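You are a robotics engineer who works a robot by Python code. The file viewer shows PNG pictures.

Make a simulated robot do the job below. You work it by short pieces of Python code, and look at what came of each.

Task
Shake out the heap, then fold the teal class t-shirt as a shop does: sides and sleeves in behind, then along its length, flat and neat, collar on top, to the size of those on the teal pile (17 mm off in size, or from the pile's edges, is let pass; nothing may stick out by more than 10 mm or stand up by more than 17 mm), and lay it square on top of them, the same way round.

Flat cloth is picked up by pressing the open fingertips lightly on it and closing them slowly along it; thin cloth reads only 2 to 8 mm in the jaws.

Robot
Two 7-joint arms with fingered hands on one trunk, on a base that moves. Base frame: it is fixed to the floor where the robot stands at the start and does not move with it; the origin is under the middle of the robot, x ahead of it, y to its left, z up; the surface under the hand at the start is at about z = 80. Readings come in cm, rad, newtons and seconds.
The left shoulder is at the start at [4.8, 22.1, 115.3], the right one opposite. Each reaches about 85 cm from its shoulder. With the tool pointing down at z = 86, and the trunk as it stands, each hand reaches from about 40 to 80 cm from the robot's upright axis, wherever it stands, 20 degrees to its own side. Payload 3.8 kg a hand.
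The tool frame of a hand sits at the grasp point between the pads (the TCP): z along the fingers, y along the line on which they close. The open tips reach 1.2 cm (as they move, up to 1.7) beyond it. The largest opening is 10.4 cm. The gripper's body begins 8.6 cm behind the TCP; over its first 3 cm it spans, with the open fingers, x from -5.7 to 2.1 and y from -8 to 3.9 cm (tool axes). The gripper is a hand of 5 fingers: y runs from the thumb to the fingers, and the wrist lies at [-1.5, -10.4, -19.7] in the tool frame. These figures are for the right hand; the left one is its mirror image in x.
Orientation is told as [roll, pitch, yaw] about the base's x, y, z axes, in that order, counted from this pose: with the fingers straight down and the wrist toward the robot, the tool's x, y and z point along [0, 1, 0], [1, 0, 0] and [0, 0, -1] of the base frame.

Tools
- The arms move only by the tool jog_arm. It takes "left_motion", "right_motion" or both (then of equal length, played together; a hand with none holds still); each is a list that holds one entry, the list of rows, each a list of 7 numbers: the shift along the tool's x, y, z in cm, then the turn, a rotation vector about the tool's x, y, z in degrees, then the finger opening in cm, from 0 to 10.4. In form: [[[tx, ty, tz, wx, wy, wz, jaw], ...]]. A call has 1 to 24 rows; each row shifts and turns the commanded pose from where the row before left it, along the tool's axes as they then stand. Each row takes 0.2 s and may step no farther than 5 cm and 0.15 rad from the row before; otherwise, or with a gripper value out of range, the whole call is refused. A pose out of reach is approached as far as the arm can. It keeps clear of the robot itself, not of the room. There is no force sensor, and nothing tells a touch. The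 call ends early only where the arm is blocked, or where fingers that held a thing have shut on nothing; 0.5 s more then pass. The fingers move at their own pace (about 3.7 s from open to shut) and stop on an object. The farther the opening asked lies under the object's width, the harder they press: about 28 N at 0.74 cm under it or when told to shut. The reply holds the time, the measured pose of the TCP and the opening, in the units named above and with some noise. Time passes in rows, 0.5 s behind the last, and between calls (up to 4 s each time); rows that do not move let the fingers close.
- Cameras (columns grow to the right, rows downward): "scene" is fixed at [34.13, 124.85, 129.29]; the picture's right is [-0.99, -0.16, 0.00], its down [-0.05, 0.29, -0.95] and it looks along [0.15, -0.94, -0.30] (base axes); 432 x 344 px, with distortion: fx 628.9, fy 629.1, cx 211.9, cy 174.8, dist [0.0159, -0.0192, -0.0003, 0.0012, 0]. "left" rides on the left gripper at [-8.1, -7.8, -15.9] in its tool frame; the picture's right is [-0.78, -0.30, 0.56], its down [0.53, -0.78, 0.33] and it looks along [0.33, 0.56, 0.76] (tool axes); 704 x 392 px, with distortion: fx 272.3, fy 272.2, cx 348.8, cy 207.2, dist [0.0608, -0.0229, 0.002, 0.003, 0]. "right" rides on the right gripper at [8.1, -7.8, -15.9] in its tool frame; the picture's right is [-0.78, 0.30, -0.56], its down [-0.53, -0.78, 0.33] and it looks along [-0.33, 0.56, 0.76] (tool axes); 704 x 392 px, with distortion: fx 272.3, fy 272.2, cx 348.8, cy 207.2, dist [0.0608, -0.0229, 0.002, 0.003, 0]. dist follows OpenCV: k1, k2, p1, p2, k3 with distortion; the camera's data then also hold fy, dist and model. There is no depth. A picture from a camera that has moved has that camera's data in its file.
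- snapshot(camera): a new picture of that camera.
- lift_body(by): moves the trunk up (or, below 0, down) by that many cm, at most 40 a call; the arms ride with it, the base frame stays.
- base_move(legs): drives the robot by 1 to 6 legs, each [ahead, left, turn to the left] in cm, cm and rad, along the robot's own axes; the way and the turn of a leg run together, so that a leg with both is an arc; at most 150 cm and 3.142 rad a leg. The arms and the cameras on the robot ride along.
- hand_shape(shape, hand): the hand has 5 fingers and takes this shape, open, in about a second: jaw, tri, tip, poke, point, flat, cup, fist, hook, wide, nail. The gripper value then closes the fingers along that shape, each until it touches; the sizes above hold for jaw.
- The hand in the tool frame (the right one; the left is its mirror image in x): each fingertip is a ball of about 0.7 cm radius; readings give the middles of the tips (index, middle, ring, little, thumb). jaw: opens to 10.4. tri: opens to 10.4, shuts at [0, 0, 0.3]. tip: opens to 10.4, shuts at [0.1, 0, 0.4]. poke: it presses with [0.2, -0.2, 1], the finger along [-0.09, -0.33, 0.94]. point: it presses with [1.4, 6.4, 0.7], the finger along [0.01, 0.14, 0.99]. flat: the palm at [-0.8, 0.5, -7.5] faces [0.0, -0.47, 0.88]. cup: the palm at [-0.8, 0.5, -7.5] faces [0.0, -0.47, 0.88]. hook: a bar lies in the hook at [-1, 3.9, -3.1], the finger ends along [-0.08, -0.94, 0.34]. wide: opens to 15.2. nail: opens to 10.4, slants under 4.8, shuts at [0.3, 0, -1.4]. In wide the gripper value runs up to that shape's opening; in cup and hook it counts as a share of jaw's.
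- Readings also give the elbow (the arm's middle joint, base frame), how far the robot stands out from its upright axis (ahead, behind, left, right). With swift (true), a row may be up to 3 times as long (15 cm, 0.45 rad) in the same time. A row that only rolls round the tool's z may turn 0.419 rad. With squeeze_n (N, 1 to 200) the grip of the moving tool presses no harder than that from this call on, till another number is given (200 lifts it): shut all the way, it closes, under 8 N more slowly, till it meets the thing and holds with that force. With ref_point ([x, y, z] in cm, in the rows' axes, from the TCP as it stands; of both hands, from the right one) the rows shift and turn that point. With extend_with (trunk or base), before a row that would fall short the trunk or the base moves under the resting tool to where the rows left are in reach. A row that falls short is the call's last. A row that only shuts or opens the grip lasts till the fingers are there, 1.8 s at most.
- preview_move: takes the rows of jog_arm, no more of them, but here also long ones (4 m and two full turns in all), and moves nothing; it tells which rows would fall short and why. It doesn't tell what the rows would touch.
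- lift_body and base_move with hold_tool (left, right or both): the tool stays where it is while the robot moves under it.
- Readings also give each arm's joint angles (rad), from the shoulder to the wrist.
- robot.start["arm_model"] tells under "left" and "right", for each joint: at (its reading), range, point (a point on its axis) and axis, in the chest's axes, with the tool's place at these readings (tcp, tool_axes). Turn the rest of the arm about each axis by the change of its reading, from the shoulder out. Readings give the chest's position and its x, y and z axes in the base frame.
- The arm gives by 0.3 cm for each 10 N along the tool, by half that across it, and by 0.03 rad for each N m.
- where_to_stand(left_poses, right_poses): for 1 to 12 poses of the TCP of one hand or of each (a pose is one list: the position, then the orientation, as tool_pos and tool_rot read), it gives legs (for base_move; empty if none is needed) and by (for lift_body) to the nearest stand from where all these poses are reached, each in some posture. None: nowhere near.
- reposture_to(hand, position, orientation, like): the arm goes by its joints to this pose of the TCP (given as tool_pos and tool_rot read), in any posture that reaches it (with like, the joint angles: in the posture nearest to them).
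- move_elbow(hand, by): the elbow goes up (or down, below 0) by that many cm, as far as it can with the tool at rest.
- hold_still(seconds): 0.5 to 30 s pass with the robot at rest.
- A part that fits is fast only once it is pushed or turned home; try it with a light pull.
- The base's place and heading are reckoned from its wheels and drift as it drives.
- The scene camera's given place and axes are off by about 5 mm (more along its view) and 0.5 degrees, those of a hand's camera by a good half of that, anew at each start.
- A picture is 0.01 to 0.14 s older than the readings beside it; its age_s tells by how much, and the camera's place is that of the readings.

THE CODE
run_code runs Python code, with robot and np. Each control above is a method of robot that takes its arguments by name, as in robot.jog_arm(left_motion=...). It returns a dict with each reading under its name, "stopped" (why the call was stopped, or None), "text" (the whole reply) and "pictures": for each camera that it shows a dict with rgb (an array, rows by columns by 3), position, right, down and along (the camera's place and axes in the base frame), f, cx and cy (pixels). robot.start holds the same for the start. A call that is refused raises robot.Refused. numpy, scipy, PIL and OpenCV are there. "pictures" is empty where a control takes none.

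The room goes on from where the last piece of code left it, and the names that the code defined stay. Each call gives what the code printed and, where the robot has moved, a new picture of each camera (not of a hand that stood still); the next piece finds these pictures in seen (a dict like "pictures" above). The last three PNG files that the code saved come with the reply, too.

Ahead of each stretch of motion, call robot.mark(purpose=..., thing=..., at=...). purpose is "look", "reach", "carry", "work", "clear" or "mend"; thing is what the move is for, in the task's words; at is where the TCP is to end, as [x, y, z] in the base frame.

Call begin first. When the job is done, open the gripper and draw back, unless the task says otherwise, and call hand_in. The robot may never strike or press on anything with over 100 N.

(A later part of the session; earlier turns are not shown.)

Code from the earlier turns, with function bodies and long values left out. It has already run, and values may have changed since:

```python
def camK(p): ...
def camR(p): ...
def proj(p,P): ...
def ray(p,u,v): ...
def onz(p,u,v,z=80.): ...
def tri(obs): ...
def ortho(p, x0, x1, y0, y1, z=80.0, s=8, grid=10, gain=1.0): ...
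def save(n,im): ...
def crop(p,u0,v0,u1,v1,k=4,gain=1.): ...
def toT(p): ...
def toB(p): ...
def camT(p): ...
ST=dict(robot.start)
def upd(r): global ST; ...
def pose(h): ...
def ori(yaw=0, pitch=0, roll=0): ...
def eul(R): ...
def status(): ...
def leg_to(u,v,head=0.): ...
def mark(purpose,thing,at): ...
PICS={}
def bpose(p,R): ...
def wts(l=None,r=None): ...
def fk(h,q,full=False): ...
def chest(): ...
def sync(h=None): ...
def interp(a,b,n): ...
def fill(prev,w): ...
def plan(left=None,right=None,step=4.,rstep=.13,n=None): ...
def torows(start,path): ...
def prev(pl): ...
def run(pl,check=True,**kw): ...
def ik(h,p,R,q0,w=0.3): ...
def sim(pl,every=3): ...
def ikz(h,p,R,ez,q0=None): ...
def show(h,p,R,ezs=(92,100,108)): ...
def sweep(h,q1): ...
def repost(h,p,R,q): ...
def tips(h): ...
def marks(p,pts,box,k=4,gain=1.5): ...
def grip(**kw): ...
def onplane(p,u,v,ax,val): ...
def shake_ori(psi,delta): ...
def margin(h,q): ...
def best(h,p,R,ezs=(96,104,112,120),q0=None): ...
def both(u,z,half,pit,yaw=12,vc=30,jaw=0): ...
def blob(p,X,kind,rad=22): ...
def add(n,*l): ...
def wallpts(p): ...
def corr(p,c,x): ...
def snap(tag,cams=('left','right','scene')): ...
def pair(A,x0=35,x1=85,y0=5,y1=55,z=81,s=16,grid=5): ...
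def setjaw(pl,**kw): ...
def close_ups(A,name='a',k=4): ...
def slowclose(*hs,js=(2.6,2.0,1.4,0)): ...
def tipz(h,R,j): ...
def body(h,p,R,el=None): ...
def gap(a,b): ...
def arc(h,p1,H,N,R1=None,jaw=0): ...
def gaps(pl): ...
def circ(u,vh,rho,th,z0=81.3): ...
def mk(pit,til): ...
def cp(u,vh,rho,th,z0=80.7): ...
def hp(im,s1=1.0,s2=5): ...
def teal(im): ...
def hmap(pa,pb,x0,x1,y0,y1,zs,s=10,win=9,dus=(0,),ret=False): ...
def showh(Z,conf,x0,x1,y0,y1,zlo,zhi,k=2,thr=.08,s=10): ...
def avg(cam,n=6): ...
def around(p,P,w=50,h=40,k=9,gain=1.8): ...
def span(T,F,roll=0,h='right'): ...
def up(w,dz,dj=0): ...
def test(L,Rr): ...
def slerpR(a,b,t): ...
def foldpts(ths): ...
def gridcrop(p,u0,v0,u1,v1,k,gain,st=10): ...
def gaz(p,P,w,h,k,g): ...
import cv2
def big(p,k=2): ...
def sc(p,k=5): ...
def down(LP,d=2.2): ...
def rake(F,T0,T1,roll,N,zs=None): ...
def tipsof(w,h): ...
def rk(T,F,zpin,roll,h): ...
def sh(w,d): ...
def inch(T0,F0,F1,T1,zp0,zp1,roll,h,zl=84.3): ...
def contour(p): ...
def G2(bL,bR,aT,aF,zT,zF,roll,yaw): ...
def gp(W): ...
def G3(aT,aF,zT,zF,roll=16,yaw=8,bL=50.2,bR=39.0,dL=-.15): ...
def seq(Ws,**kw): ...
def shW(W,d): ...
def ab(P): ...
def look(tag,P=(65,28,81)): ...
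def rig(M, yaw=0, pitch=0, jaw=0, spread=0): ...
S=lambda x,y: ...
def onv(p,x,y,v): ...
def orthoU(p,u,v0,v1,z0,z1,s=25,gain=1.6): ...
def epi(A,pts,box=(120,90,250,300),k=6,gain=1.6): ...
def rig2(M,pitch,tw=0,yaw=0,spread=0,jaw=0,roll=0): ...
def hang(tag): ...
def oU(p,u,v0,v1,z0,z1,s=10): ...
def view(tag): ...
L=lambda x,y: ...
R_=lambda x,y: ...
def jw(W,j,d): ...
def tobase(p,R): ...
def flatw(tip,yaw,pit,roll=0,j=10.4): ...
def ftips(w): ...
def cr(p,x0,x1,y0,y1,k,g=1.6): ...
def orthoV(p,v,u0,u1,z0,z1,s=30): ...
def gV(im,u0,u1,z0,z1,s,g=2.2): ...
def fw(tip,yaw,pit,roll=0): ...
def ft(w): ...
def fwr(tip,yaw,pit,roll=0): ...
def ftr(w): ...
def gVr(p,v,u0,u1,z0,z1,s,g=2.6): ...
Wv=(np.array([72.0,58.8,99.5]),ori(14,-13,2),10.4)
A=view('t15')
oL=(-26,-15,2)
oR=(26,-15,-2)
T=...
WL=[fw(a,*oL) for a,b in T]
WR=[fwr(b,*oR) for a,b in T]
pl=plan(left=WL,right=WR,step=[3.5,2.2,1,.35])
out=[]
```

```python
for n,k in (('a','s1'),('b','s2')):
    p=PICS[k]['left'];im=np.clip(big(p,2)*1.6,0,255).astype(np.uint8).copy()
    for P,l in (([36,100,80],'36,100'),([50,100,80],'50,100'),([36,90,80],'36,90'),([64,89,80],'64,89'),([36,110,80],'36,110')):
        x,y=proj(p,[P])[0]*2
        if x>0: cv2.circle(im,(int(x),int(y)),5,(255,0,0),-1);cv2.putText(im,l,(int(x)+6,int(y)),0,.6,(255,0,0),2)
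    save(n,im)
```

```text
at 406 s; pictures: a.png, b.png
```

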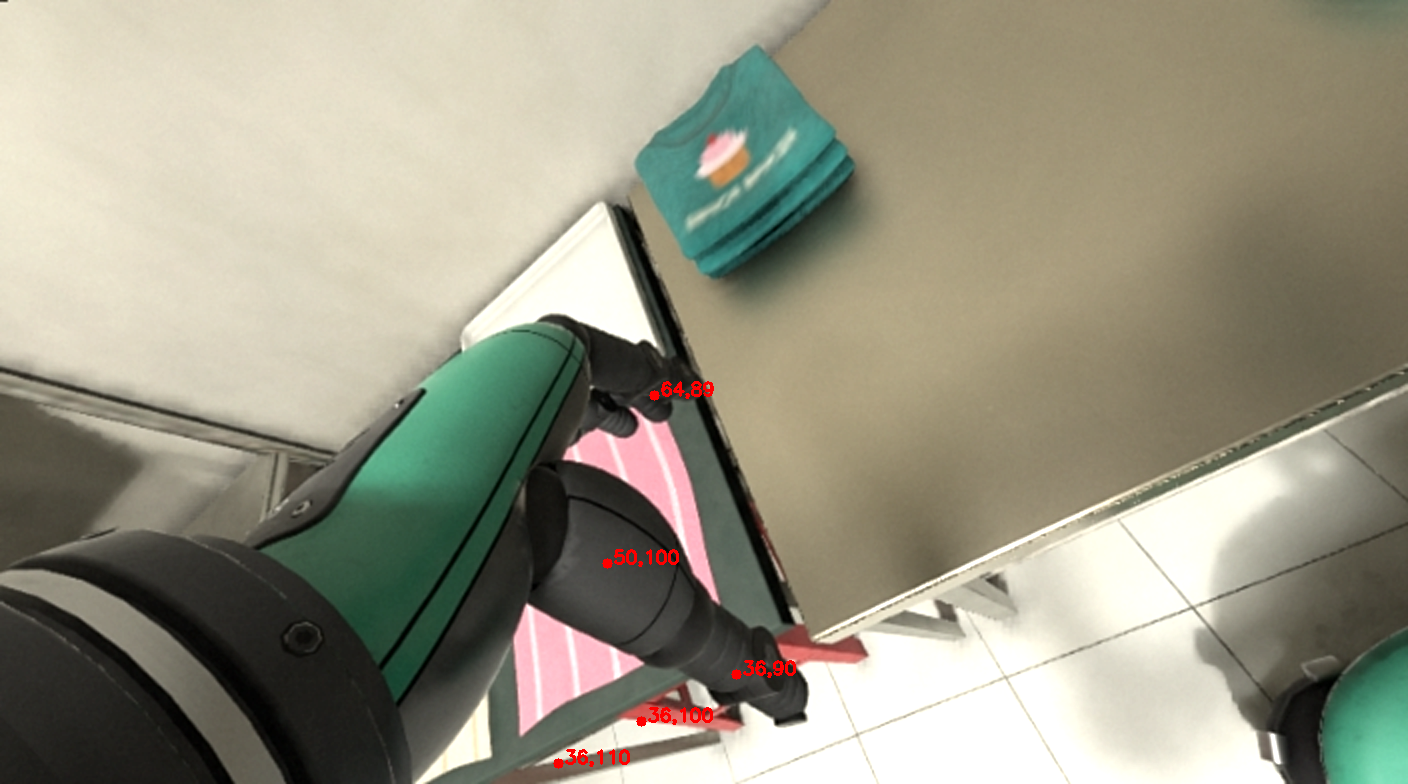

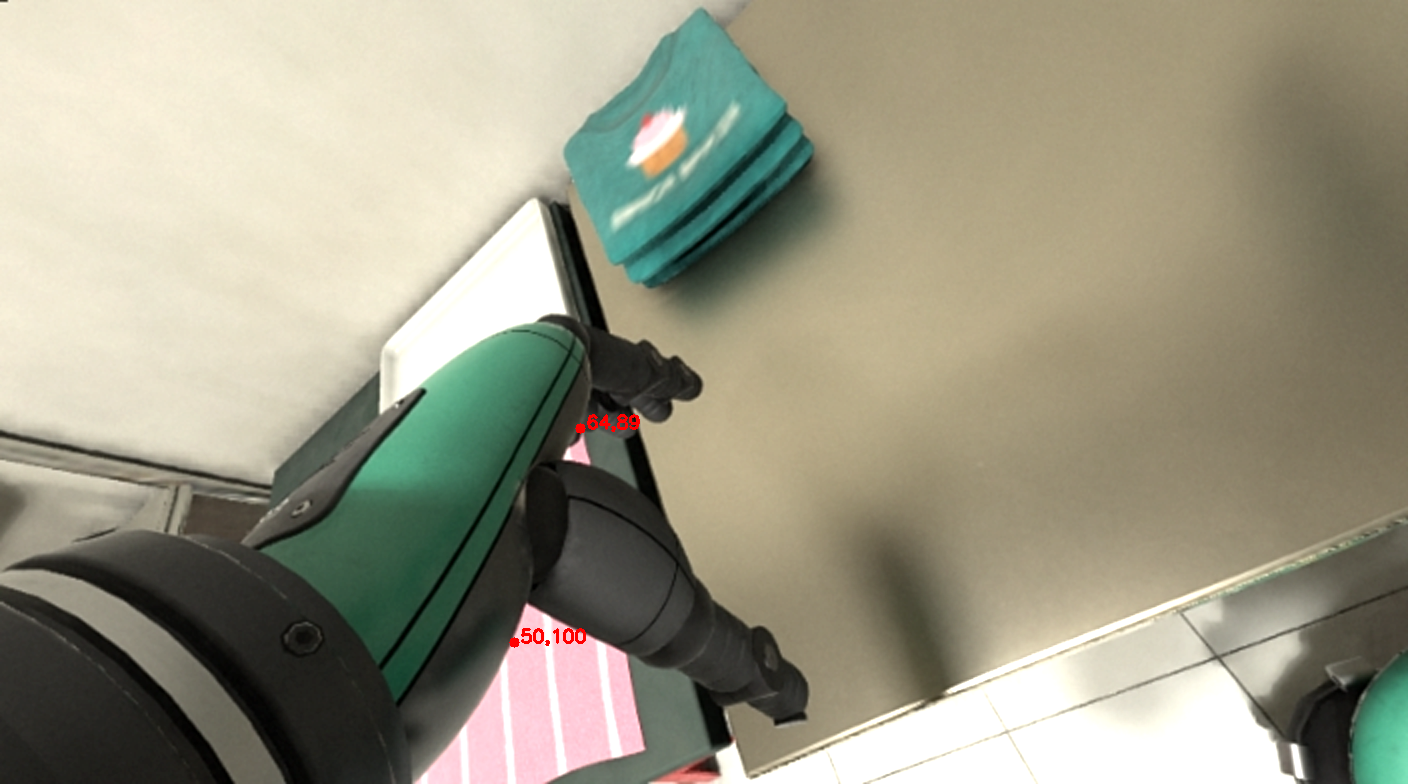

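```python
mark('reach','teal class t-shirt',WR[2][0])
r=upd(robot.move_elbow(hand='right',by=7));status()
pl=plan(left=WL[:3],right=WR[:3],step=[3.5,2.2,1]);gaps(pl)
import io,contextlib
q=np.array(ST['right_joint angles']);el=[]
for p_,R_,j_ in pl['right']:
    q,e,pts=ik('right',p_,R_,q,w=.1);el.append(pts[3])
el=np.array(el);print(el.round(0).tolist())
if el[:,2].min()>88.5:
    r=run(pl);A=view('t16');print(tips('left').round(1),tips('right').round(1))
```

```text
left [74.72 82.16 93.25] rpy [  5.9 -11.9 -32.7] open 0.0 elbow [ 38. 106.  97.] q [1.396, 0.627, -0.801, 1.555, 0.99, -1.197, 0.084]
right [72.03 58.82 99.36] rpy [  2.  -13.1  13.7] open 9.6 elbow [39. 32. 99.] q [1.499, 0.583, -0.819, 1.695, 0.822, -1.414, 0.595]
base [ 6.1 68.3] 0.005 chest [ 10.6  68.6 106.3] t 407.4 stopped None
gaps [11.9, 10.1, 8.4, 6.8, 5.3, 5.2, 5.0, 4.9, 4.9, 4.9, 4.9]
[[39.0, 31.0, 98.0], [38.0, 31.0, 97.0], [37.0, 30.0, 96.0], [36.0, 29.0, 95.0], [35.0, 29.0, 94.0], [34.0, 28.0, 93.0], [34.0, 28.0, 93.0], [33.0, 28.0, 92.0], [33.0, 28.0, 92.0], [32.0, 28.0, 92.0], [32.0, 28.0, 91.0]]
preview 11 rows: ok
left err [-0.02 -0.17 -0.05] 0.3 tips [[-1.23, 9.71, -2.43], [1.07, 10.68, -2.04], [3.33, 9.78, -2.39], [5.53, 7.65, -3.54], [-4.12, 5.57, -4.68]]
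right err [ 0.05 -0.02 -0.17] 0.2 tips [[1.18, 9.52, -2.43], [-1.11, 10.66, -1.92], [-3.35, 9.78, -2.42], [-5.52, 7.53, -3.59], [4.02, 5.64, -4.77]]
left [57.76 78.64 83.47] rpy [  2.1 -14.9 -25.7] open 0.0 elbow [ 28. 113.  92.] q [0.941, 0.937, -0.826, 2.295, 0.597, -1.148, 0.689]
right [58.22 64.18 83.35] rpy [ -2.2 -15.   26.2] open 9.6 elbow [32. 28. 91.] q [1.068, 0.784, -0.984, 2.239, 0.496, -1.239, 0.787]
base [ 6.1 68.3] 0.005 chest [ 10.5  68.6 106.3] t 410.0 stopped None
[[65.1 73.6 88.3]
 [67.  75.3 88.2]
 [67.1 77.7 88.4]
 [65.9 80.7 89. ]
 [59.7 72.9 89.3]] [[65.4 69.1 88.1]
 [67.5 67.6 88. ]
 [67.5 65.1 88.3]
 [66.2 62.1 89. ]
 [60.2 69.8 89.3]]
at 410 s; pictures: scene, right, left, l.png, r.png
```

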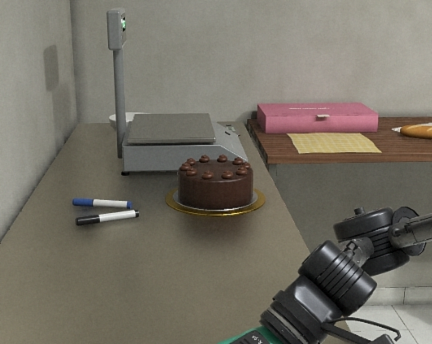

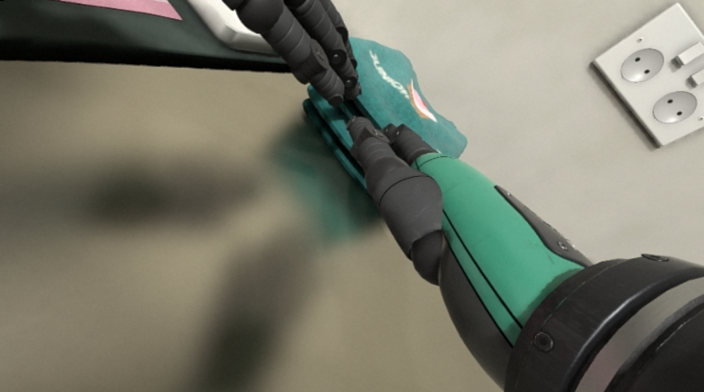

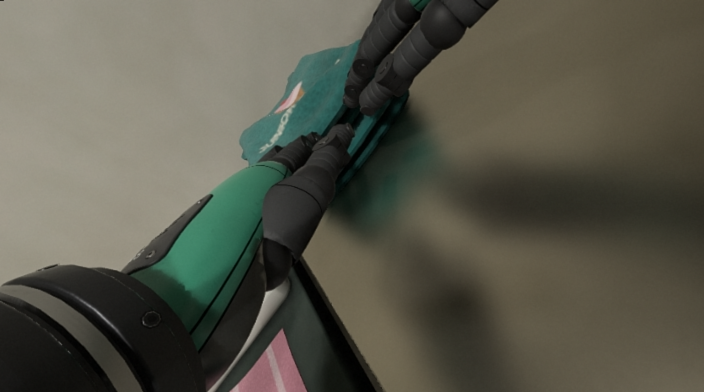

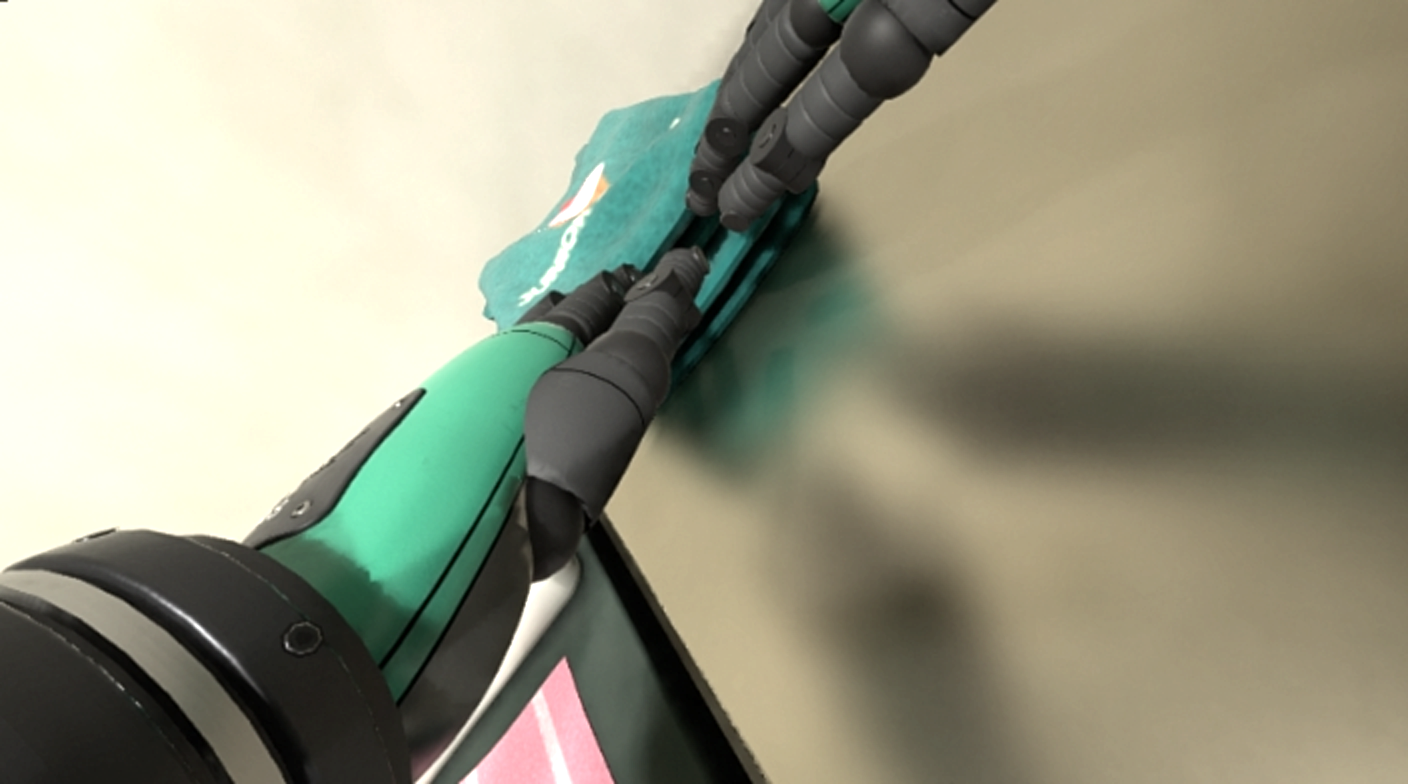

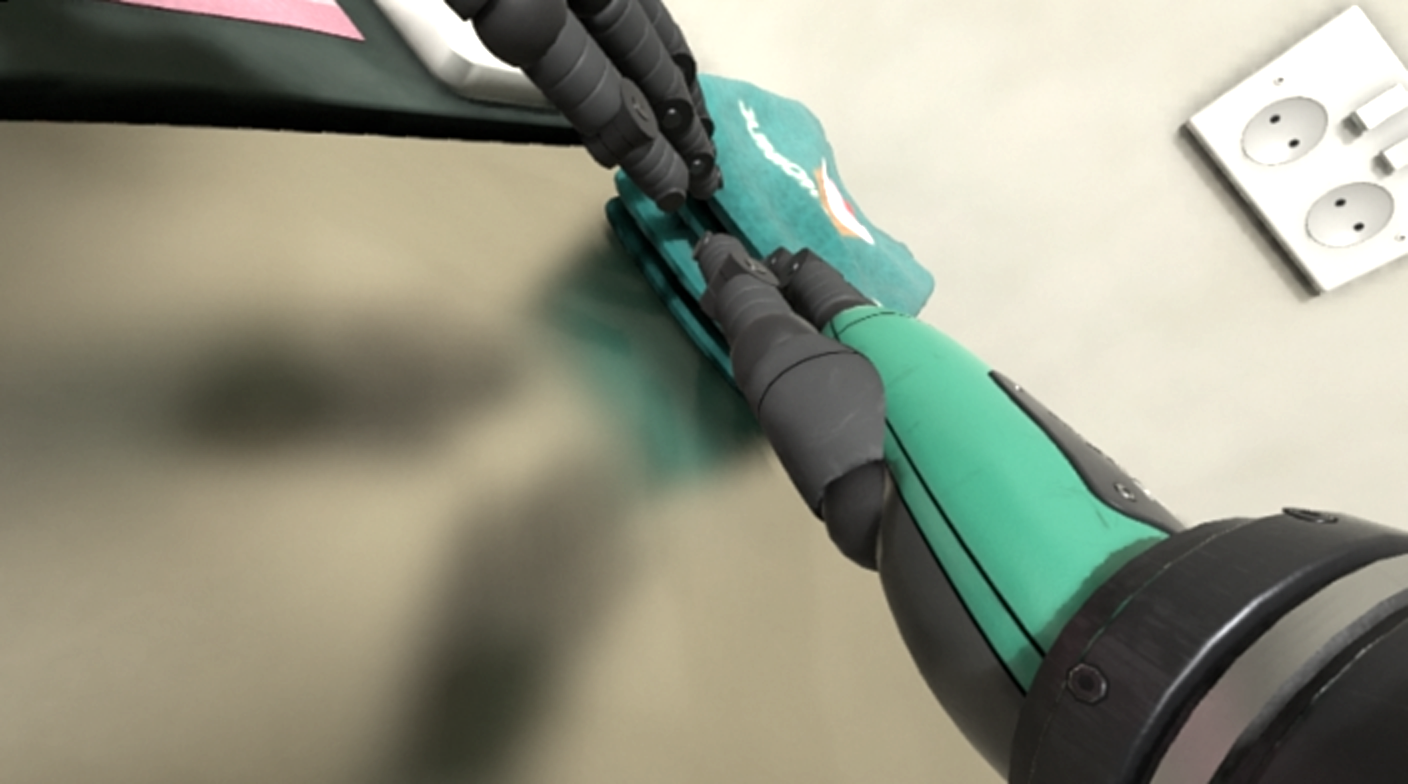

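```python
A=PICS['t16']
save('a',np.vstack([orthoU(A['left'],68.6,60,83,80,93,50),orthoU(A['right'],68.6,60,83,80,93,50)]))
```

```text
at 410 s; pictures: a.png
```

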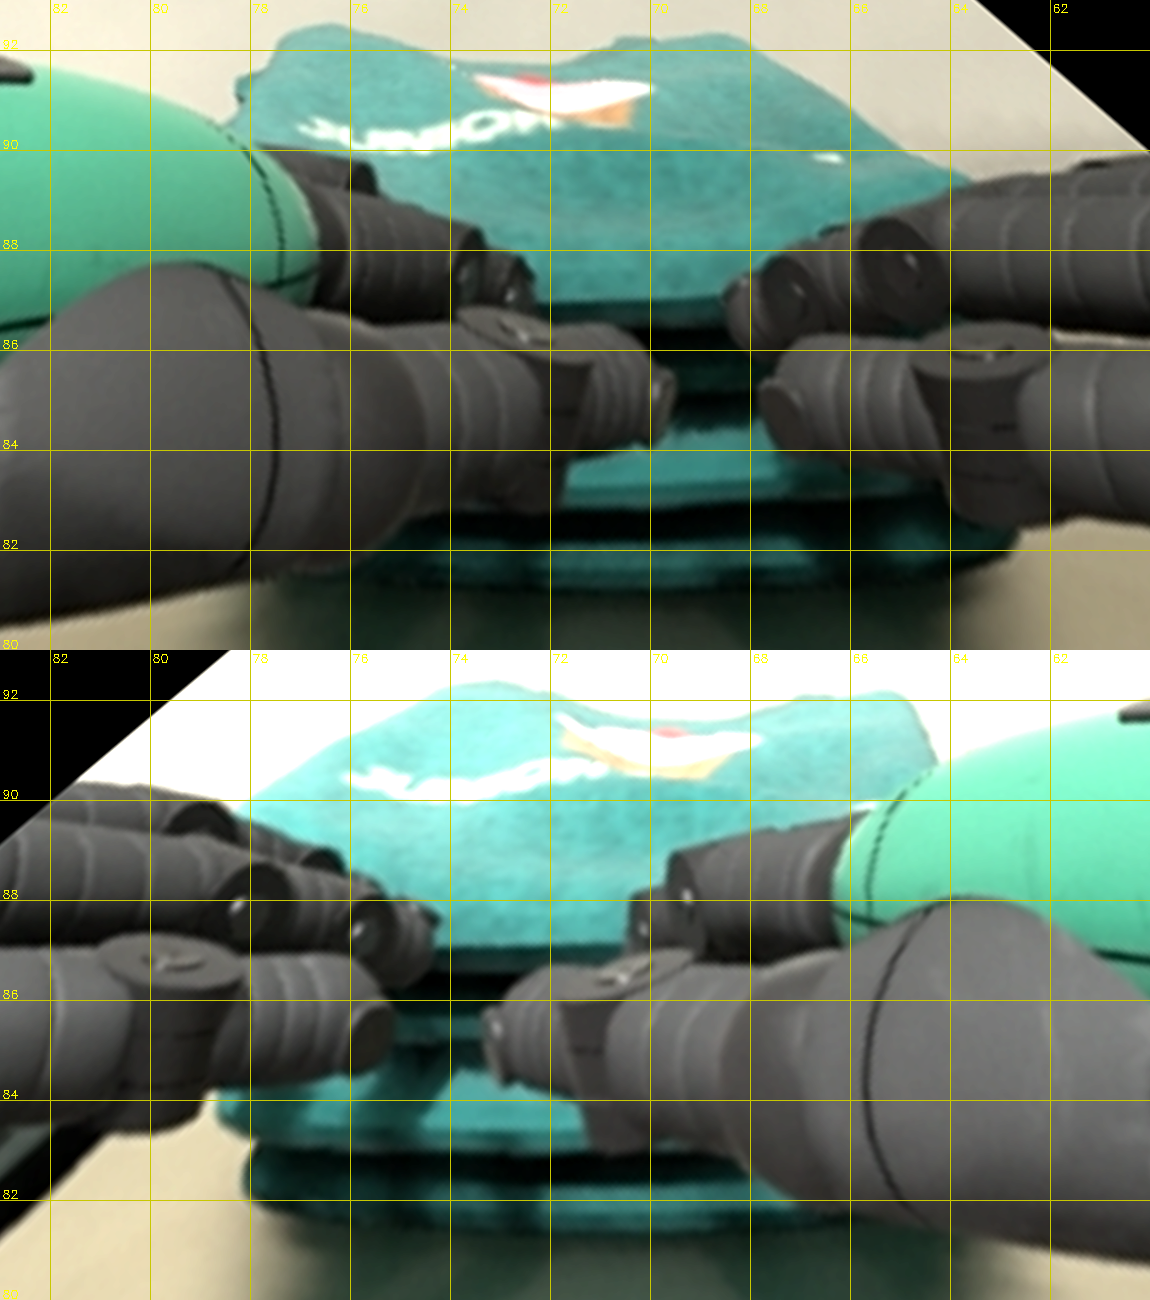

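```python
WL=[fw((67.3,75.4,87.45),*oL),fw((69.0,75.4,87.5),*oL)];WR=[fwr((67.7,67.6,87.6),*oR),fwr((69.3,67.6,87.65),*oR)]
mark('work','teal class t-shirt',WL[-1][0])
r=run(plan(left=WL,right=WR,step=[.5,.3]));A=view('t17');print(tips('left').round(1),tips('right').round(1))
save('a',np.hstack([gridcrop(PICS[t]['right'],290,25,480,215,3,1.8,20) for t in ('t16','t17')]))
save('b',np.hstack([ortho(PICS[t]['right'],64,96,57,85,z=89.3,s=22,grid=1,gain=1.5) for t in ('t16','t17')]))
save('c',np.vstack([orthoU(PICS[t]['right'],69.3,60,83,80,93,50,2.2) for t in ('t16','t17')]))
```

```text
preview 8 rows: ok
left err [ 0.   -0.19 -0.03] 0.3 tips [[-1.23, 9.71, -2.43], [1.07, 10.68, -2.04], [3.21, 9.8, -2.45], [5.53, 7.65, -3.54], [-4.12, 5.57, -4.68]]
right err [-0.02  0.01 -0.13] 0.3 tips [[1.18, 9.52, -2.43], [-1.11, 10.66, -1.92], [-3.35, 9.78, -2.42], [-5.52, 7.53, -3.59], [4.02, 5.64, -4.77]]
left [59.77 78.62 82.84] rpy [  2.1 -14.9 -25.7] open 0.0 elbow [ 28. 112.  91.] q [0.956, 0.899, -0.836, 2.217, 0.6, -1.121, 0.651]
right [60.06 64.2  82.89] rpy [ -2.3 -15.   26.1] open 9.6 elbow [33. 28. 91.] q [1.079, 0.759, -0.984, 2.171, 0.506, -1.204, 0.754]
base [ 6.1 68.3] 0.005 chest [ 10.5  68.6 106.3] t 412.0 stopped None
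[[67.1 73.6 87.6]
 [69.  75.3 87.6]
 [69.1 77.6 87.8]
 [67.9 80.7 88.4]
 [61.7 72.9 88.6]] [[67.2 69.1 87.7]
 [69.3 67.6 87.5]
 [69.4 65.1 87.9]
 [68.1 62.1 88.5]
 [62.  69.9 88.8]]
at 412 s; pictures: scene, right, left, a.png, b.png, c.png
```

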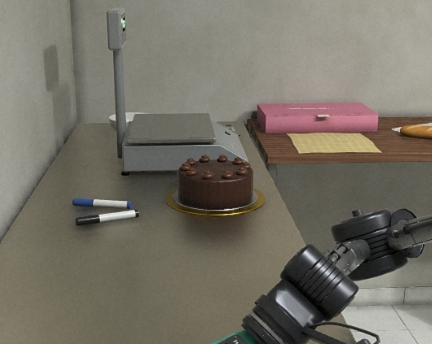

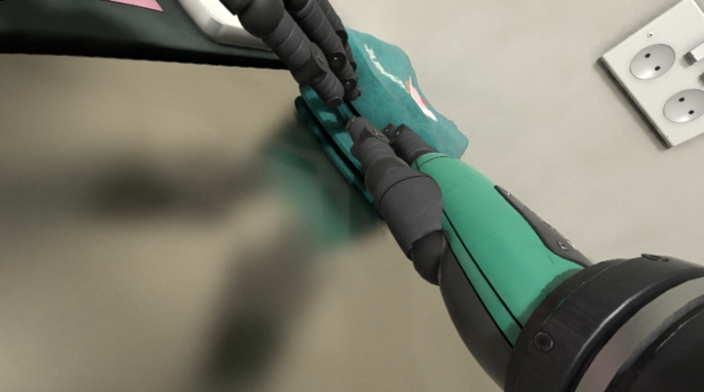

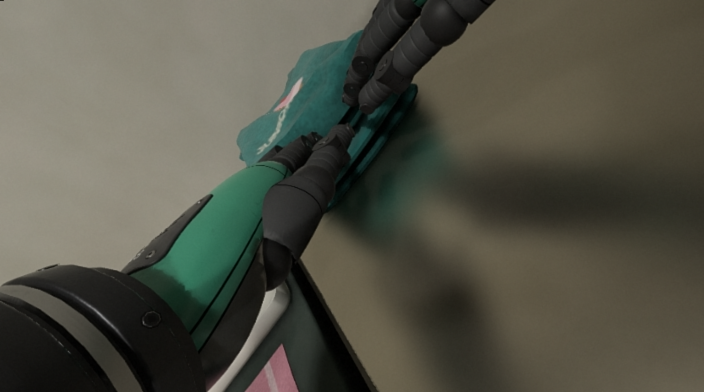

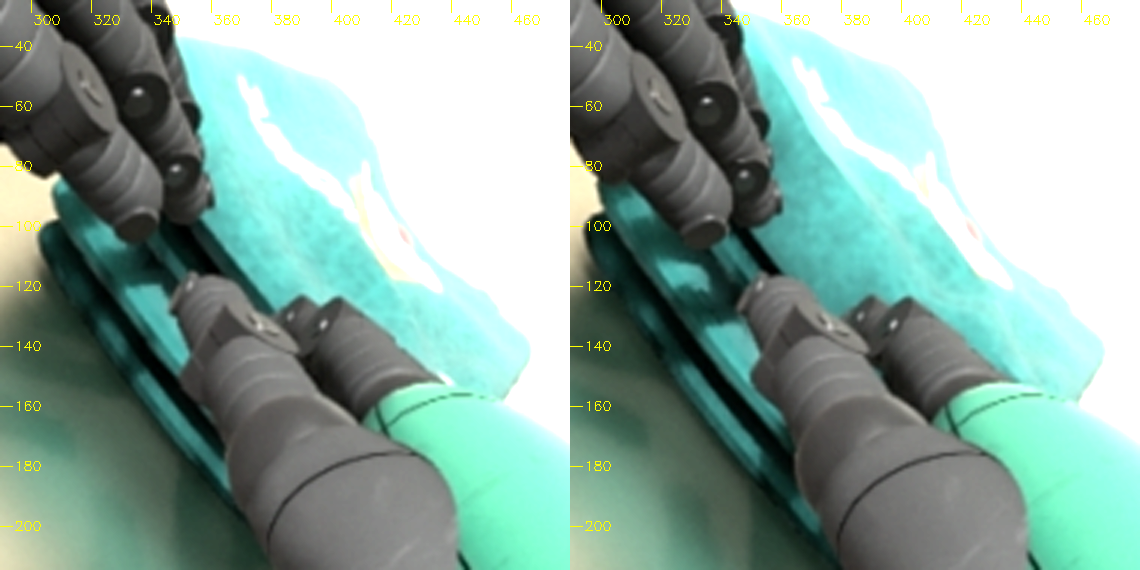

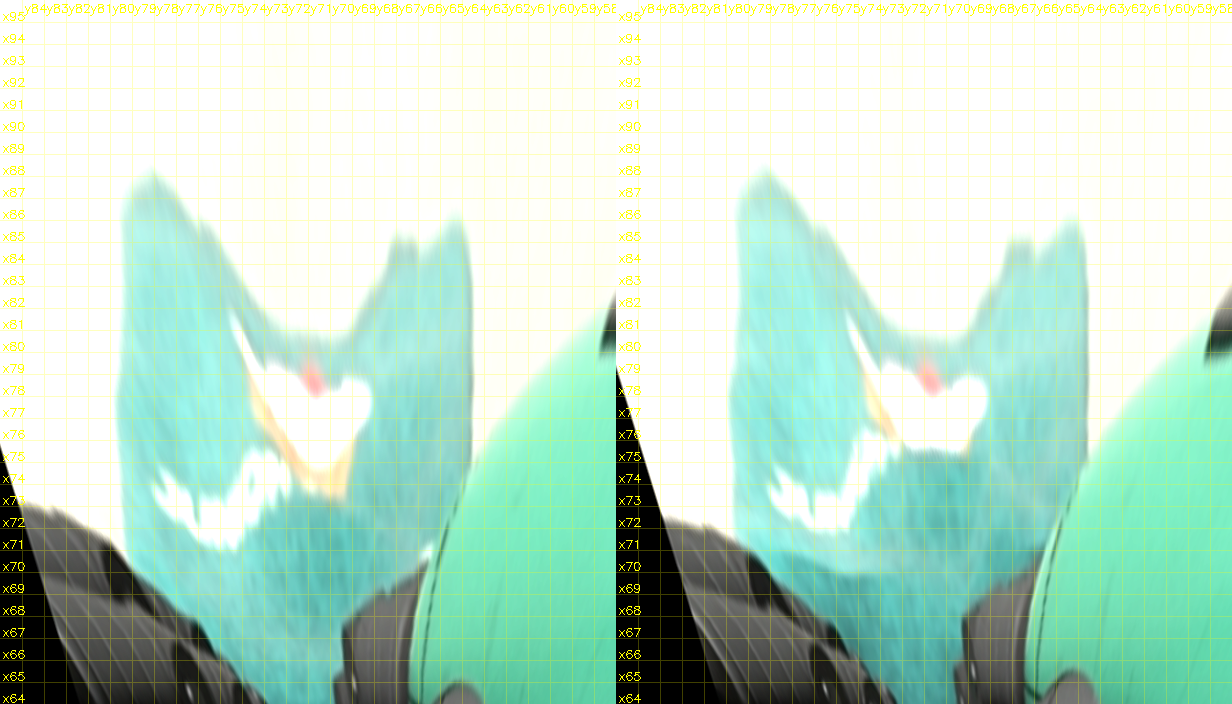

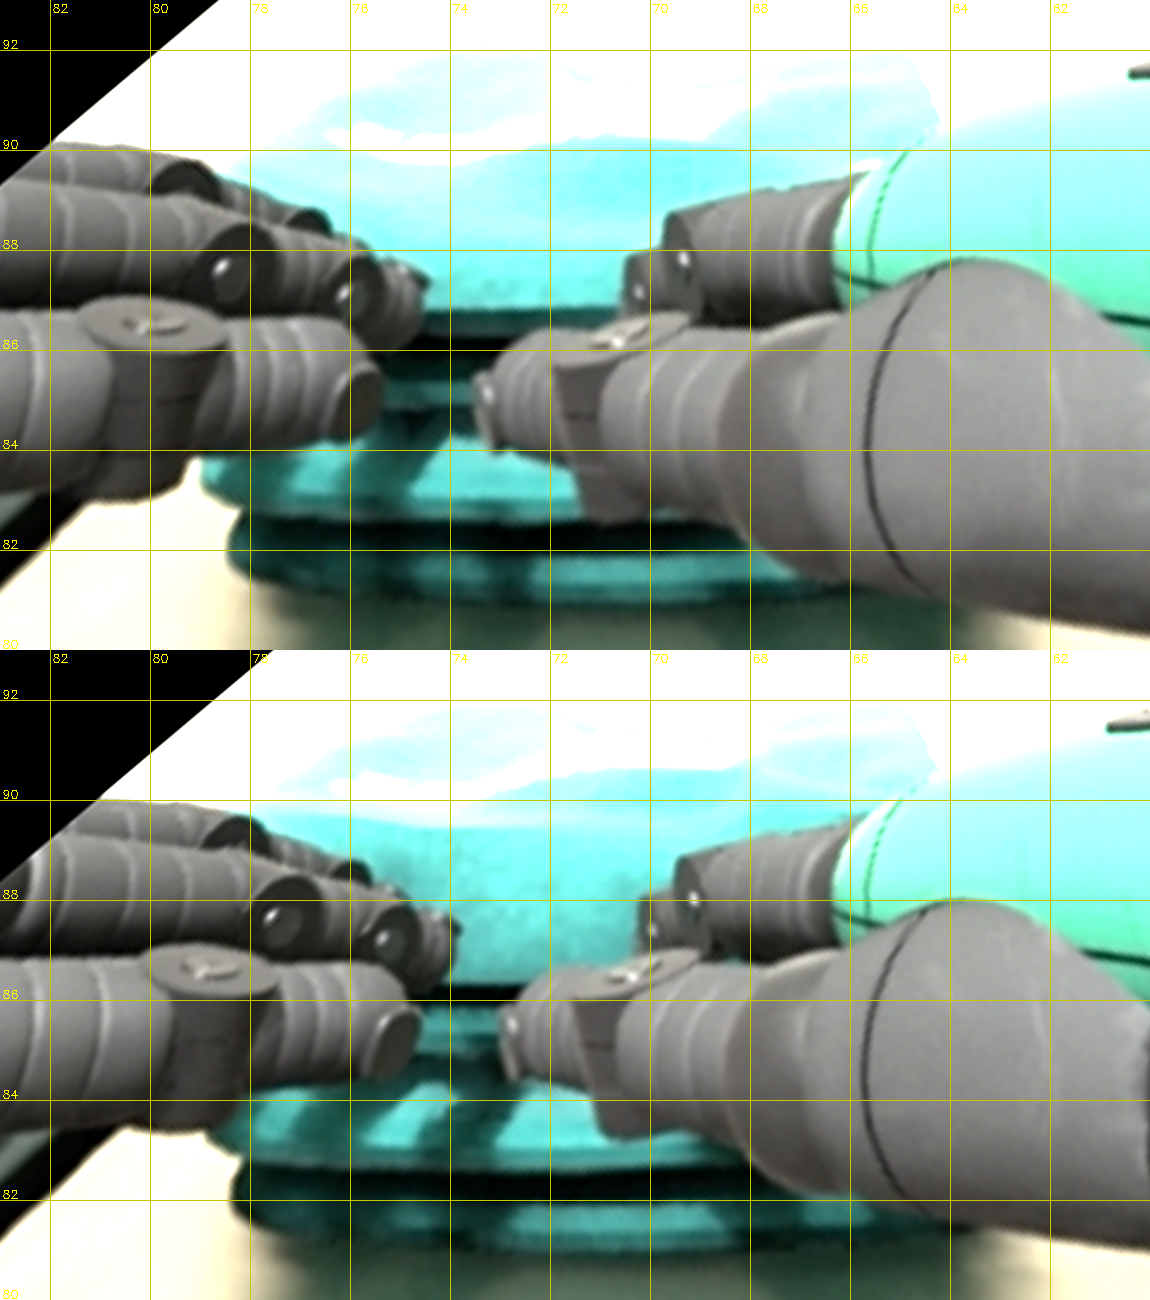

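```python
oL2=(-26,-13,3);oR2=(26,-13,-3)
WL=[fw((68.2,75.5,88.2),*oL),fw((69,75.8,92.5),*oL),fw((83.5,76.4,94.5),*oL2)]
WR=[fwr((68.5,67.5,88.3),*oR),fwr((69.2,67.2,92.5),*oR),fwr((83.5,66.7,94.5),*oR2)]
pl=plan(left=WL,right=WR,step=[.6,1.6,3]);gaps(pl);sim(pl,4)
mark('reach','teal class t-shirt',WL[-1][0])
r=run(pl);A=view('t18');print(A['left']['position'],A['right']['position'])
zs=np.arange(86,92.6,.15)
Z,conf,du=hmap(A['left'],A['right'],66,94,59,84,zs,win=8,dus=(-.3,0,.3,.6));print(du)
save('a',showh(Z,conf,66,94,59,84,87,92,k=4))
```

```text
gaps [5.0, 5.1, 5.3, 5.5, 5.7, 5.8, 5.8, 5.9, 6.0, 6.0]
left 3 [60. 79. 86.] e0.00 [ 1.02  0.92 -0.79  2.25  0.7  -1.18  0.63] elb [ 29. 113.  93.] wr [ 46.  87. 103.]
left 7 [68. 80. 89.] e0.00 [ 1.22  0.73 -0.81  1.89  0.81 -1.19  0.43] elb [ 34. 109.  94.] wr [ 55.  87. 106.]
left 9 [74. 80. 90.] e0.00 [ 1.33  0.61 -0.83  1.61  0.85 -1.16  0.29] elb [ 37. 106.  95.] wr [ 61.  87. 107.]
right 3 [60. 64. 86.] e0.00 [ 1.14  0.76 -0.94  2.2   0.59 -1.28  0.74] elb [33. 28. 92.] wr [ 46.  56. 103.]
right 7 [68. 63. 89.] e0.00 [ 1.3   0.62 -0.92  1.85  0.72 -1.23  0.55] elb [37. 32. 94.] wr [ 55.  56. 106.]
right 9 [74. 63. 90.] e0.00 [ 1.39  0.51 -0.93  1.59  0.77 -1.18  0.41] elb [39. 34. 96.] wr [ 61.  56. 107.]
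preview 10 rows: ok
left err [ 0.   -0.13 -0.06] 0.2 tips [[-1.23, 9.71, -2.43], [1.07, 10.68, -2.04], [3.3, 9.81, -2.4], [5.53, 7.65, -3.54], [-4.12, 5.57, -4.68]]
right err [-0.03  0.09 -0.1 ] 0.2 tips [[1.18, 9.52, -2.43], [-1.11, 10.66, -1.92], [-3.35, 9.78, -2.42], [-5.52, 7.53, -3.59], [4.02, 5.64, -4.77]]
left [74.16 79.77 90.14] rpy [  2.8 -13.1 -26. ] open 0.0 elbow [ 37. 106.  95.] q [1.323, 0.602, -0.829, 1.614, 0.845, -1.162, 0.29]
right [74.12 63.29 90.1 ] rpy [ -3.  -13.1  26.1] open 9.6 elbow [39. 34. 96.] q [1.395, 0.517, -0.941, 1.59, 0.777, -1.169, 0.421]
base [ 6.1 68.3] 0.005 chest [ 10.5  68.6 106.4] t 414.4 stopped None
[ 60.23945557  76.62550306 103.79784858] [ 60.01940486  66.34943188 103.40882456]
0
at 414 s; pictures: scene, right, left, l.png, r.png, a.png
```

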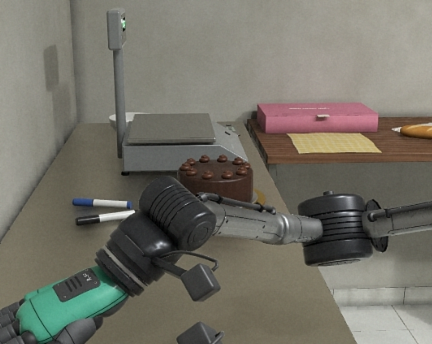

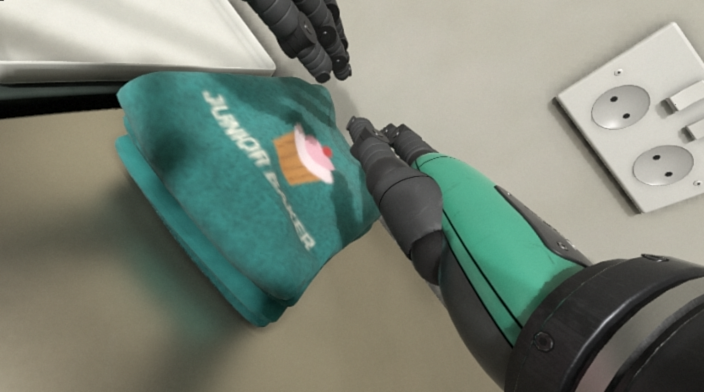

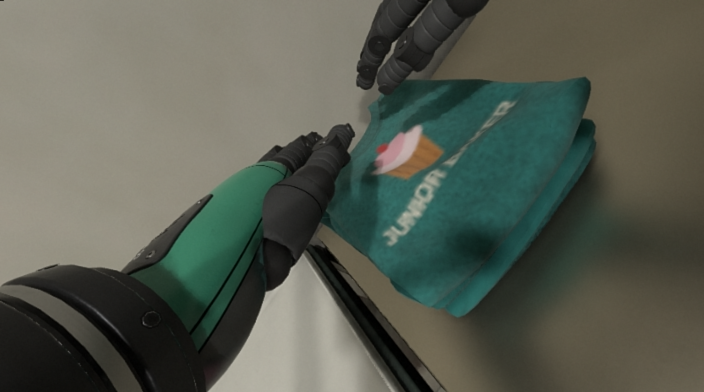

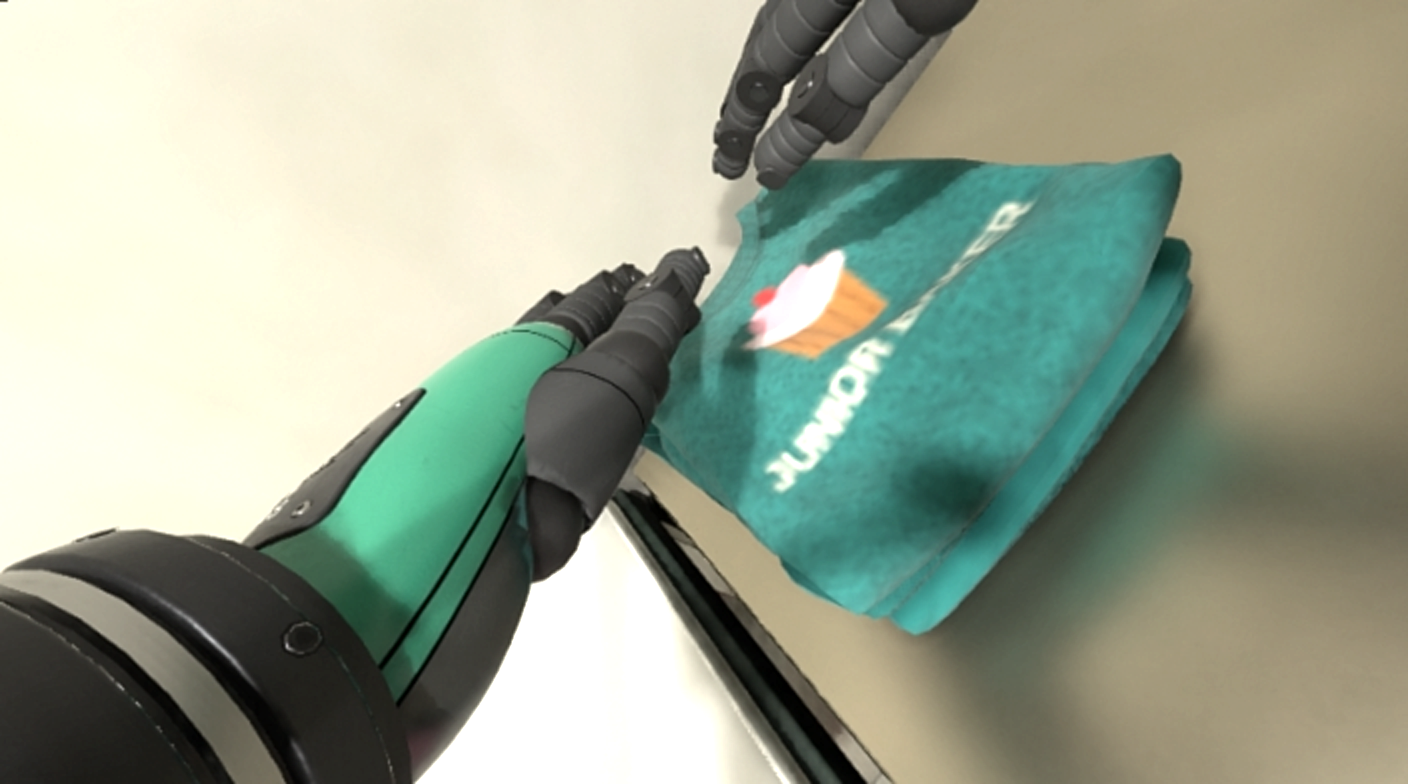

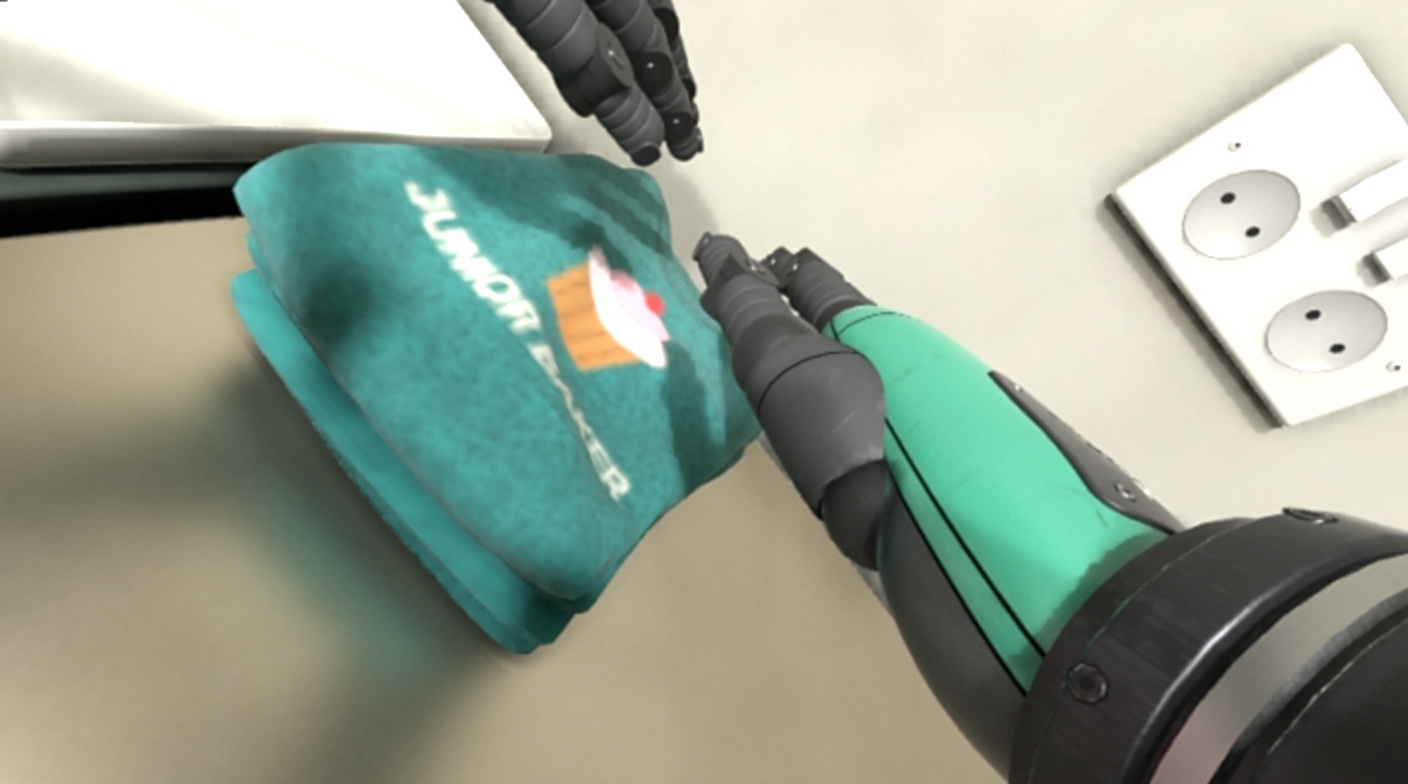

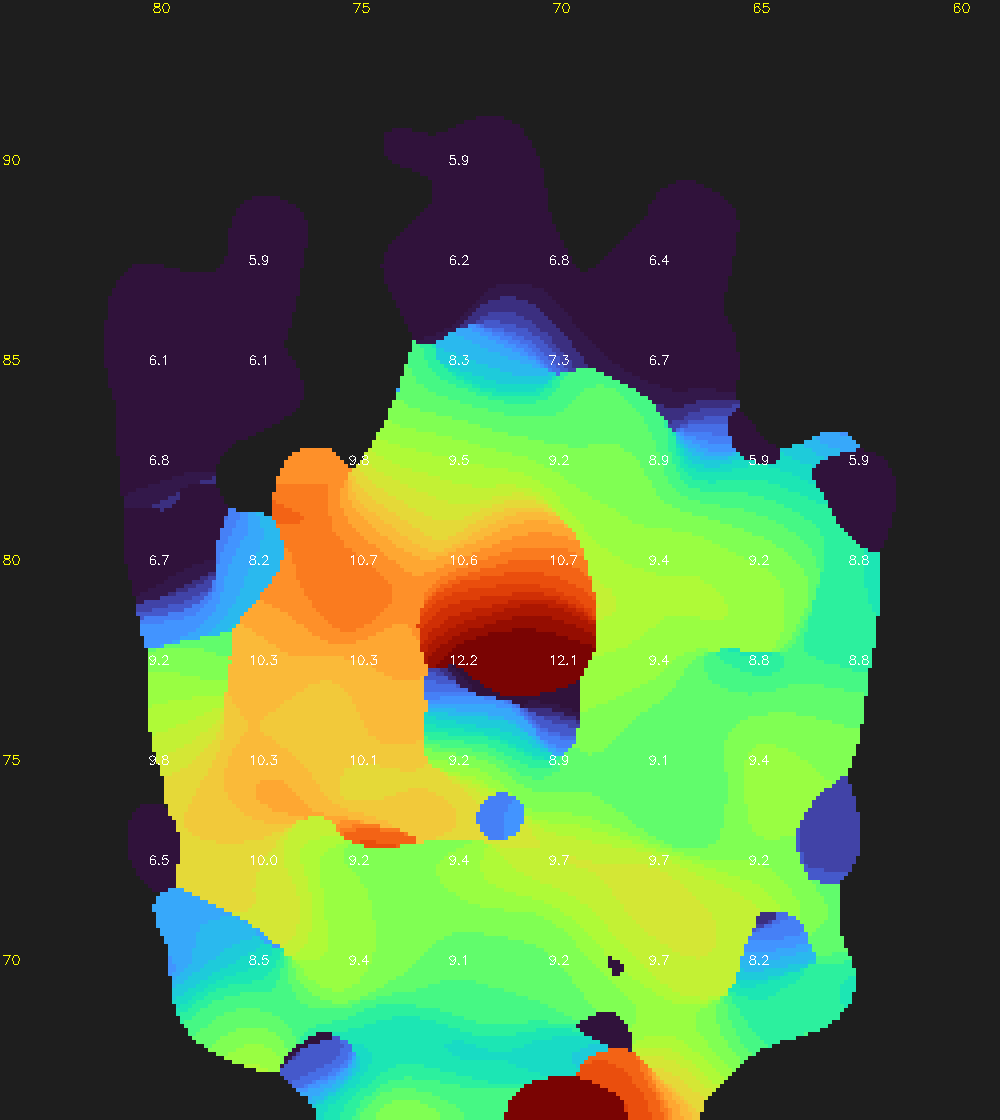

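```python
WL=[fw((84.6,76.5,90.3),*oL2),fw((84.9,76.5,88.75),*oL2),fw((86.5,76.5,88.6),*oL2)]
WR=[fwr((84.6,66.6,90.0),*oR2),fwr((84.9,66.6,88.5),*oR2),fwr((86.5,66.6,88.4),*oR2)]
pl=plan(left=WL,right=WR,step=[1.6,.6,.3]);sim(pl,6)
mark('work','teal class t-shirt',WL[-1][0])
r=run(pl);A=view('t19');print(tips('left').round(1),tips('right').round(1))
save('c',np.vstack([orthoU(PICS[t]['right'],69.3,60,83,80,93,50,1.8) for t in ('t18','t19')]))
```

```text
left 5 [76. 80. 84.] e0.00 [ 1.25  0.59 -0.86  1.54  0.8  -1.04  0.26] elb [ 37. 105.  93.] wr [ 63.  87. 101.]
left 11 [77. 80. 84.] e0.00 [ 1.27  0.55 -0.87  1.45  0.81 -1.01  0.22] elb [ 37. 104.  93.] wr [ 64.  87. 101.]
right 5 [76. 63. 84.] e0.00 [ 1.32  0.5  -0.98  1.51  0.72 -1.04  0.4 ] elb [39. 35. 94.] wr [ 63.  56. 101.]
right 11 [77. 63. 84.] e0.00 [ 1.34  0.47 -0.98  1.43  0.74 -1.01  0.36] elb [39. 36. 94.] wr [ 64.  56. 101.]
preview 12 rows: ok
left err [ 0.02 -0.08 -0.07] 0.3 tips [[-1.23, 9.71, -2.43], [1.07, 10.67, -2.01], [3.3, 9.81, -2.4], [5.53, 7.65, -3.54], [-4.12, 5.57, -4.68]]
right err [-0.04  0.02 -0.12] 0.3 tips [[1.18, 9.52, -2.43], [-1.11, 10.66, -1.92], [-3.35, 9.78, -2.42], [-5.52, 7.53, -3.59], [4.02, 5.64, -4.77]]
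left [77.18 79.93 84.23] rpy [  2.8 -12.9 -25.8] open 0.0 elbow [ 37. 104.  93.] q [1.285, 0.55, -0.88, 1.452, 0.82, -1.012, 0.227]
right [77.11 63.12 83.98] rpy [ -3.1 -13.3  26. ] open 9.6 elbow [39. 36. 94.] q [1.33, 0.464, -0.969, 1.433, 0.728, -1.016, 0.36]
base [ 6.1 68.3] 0.005 chest [ 10.5  68.6 106.3] t 418.1 stopped None
[[84.6 74.8 88.7]
 [86.5 76.5 88.6]
 [86.7 78.9 88.9]
 [85.5 81.9 89.6]
 [79.3 74.1 89.8]] [[84.4 68.1 88.5]
 [86.5 66.6 88.4]
 [86.5 64.1 88.8]
 [85.2 61.2 89.5]
 [79.2 68.9 89.7]]
at 418 s; pictures: scene, right, left, l.png, r.png, c.png
```

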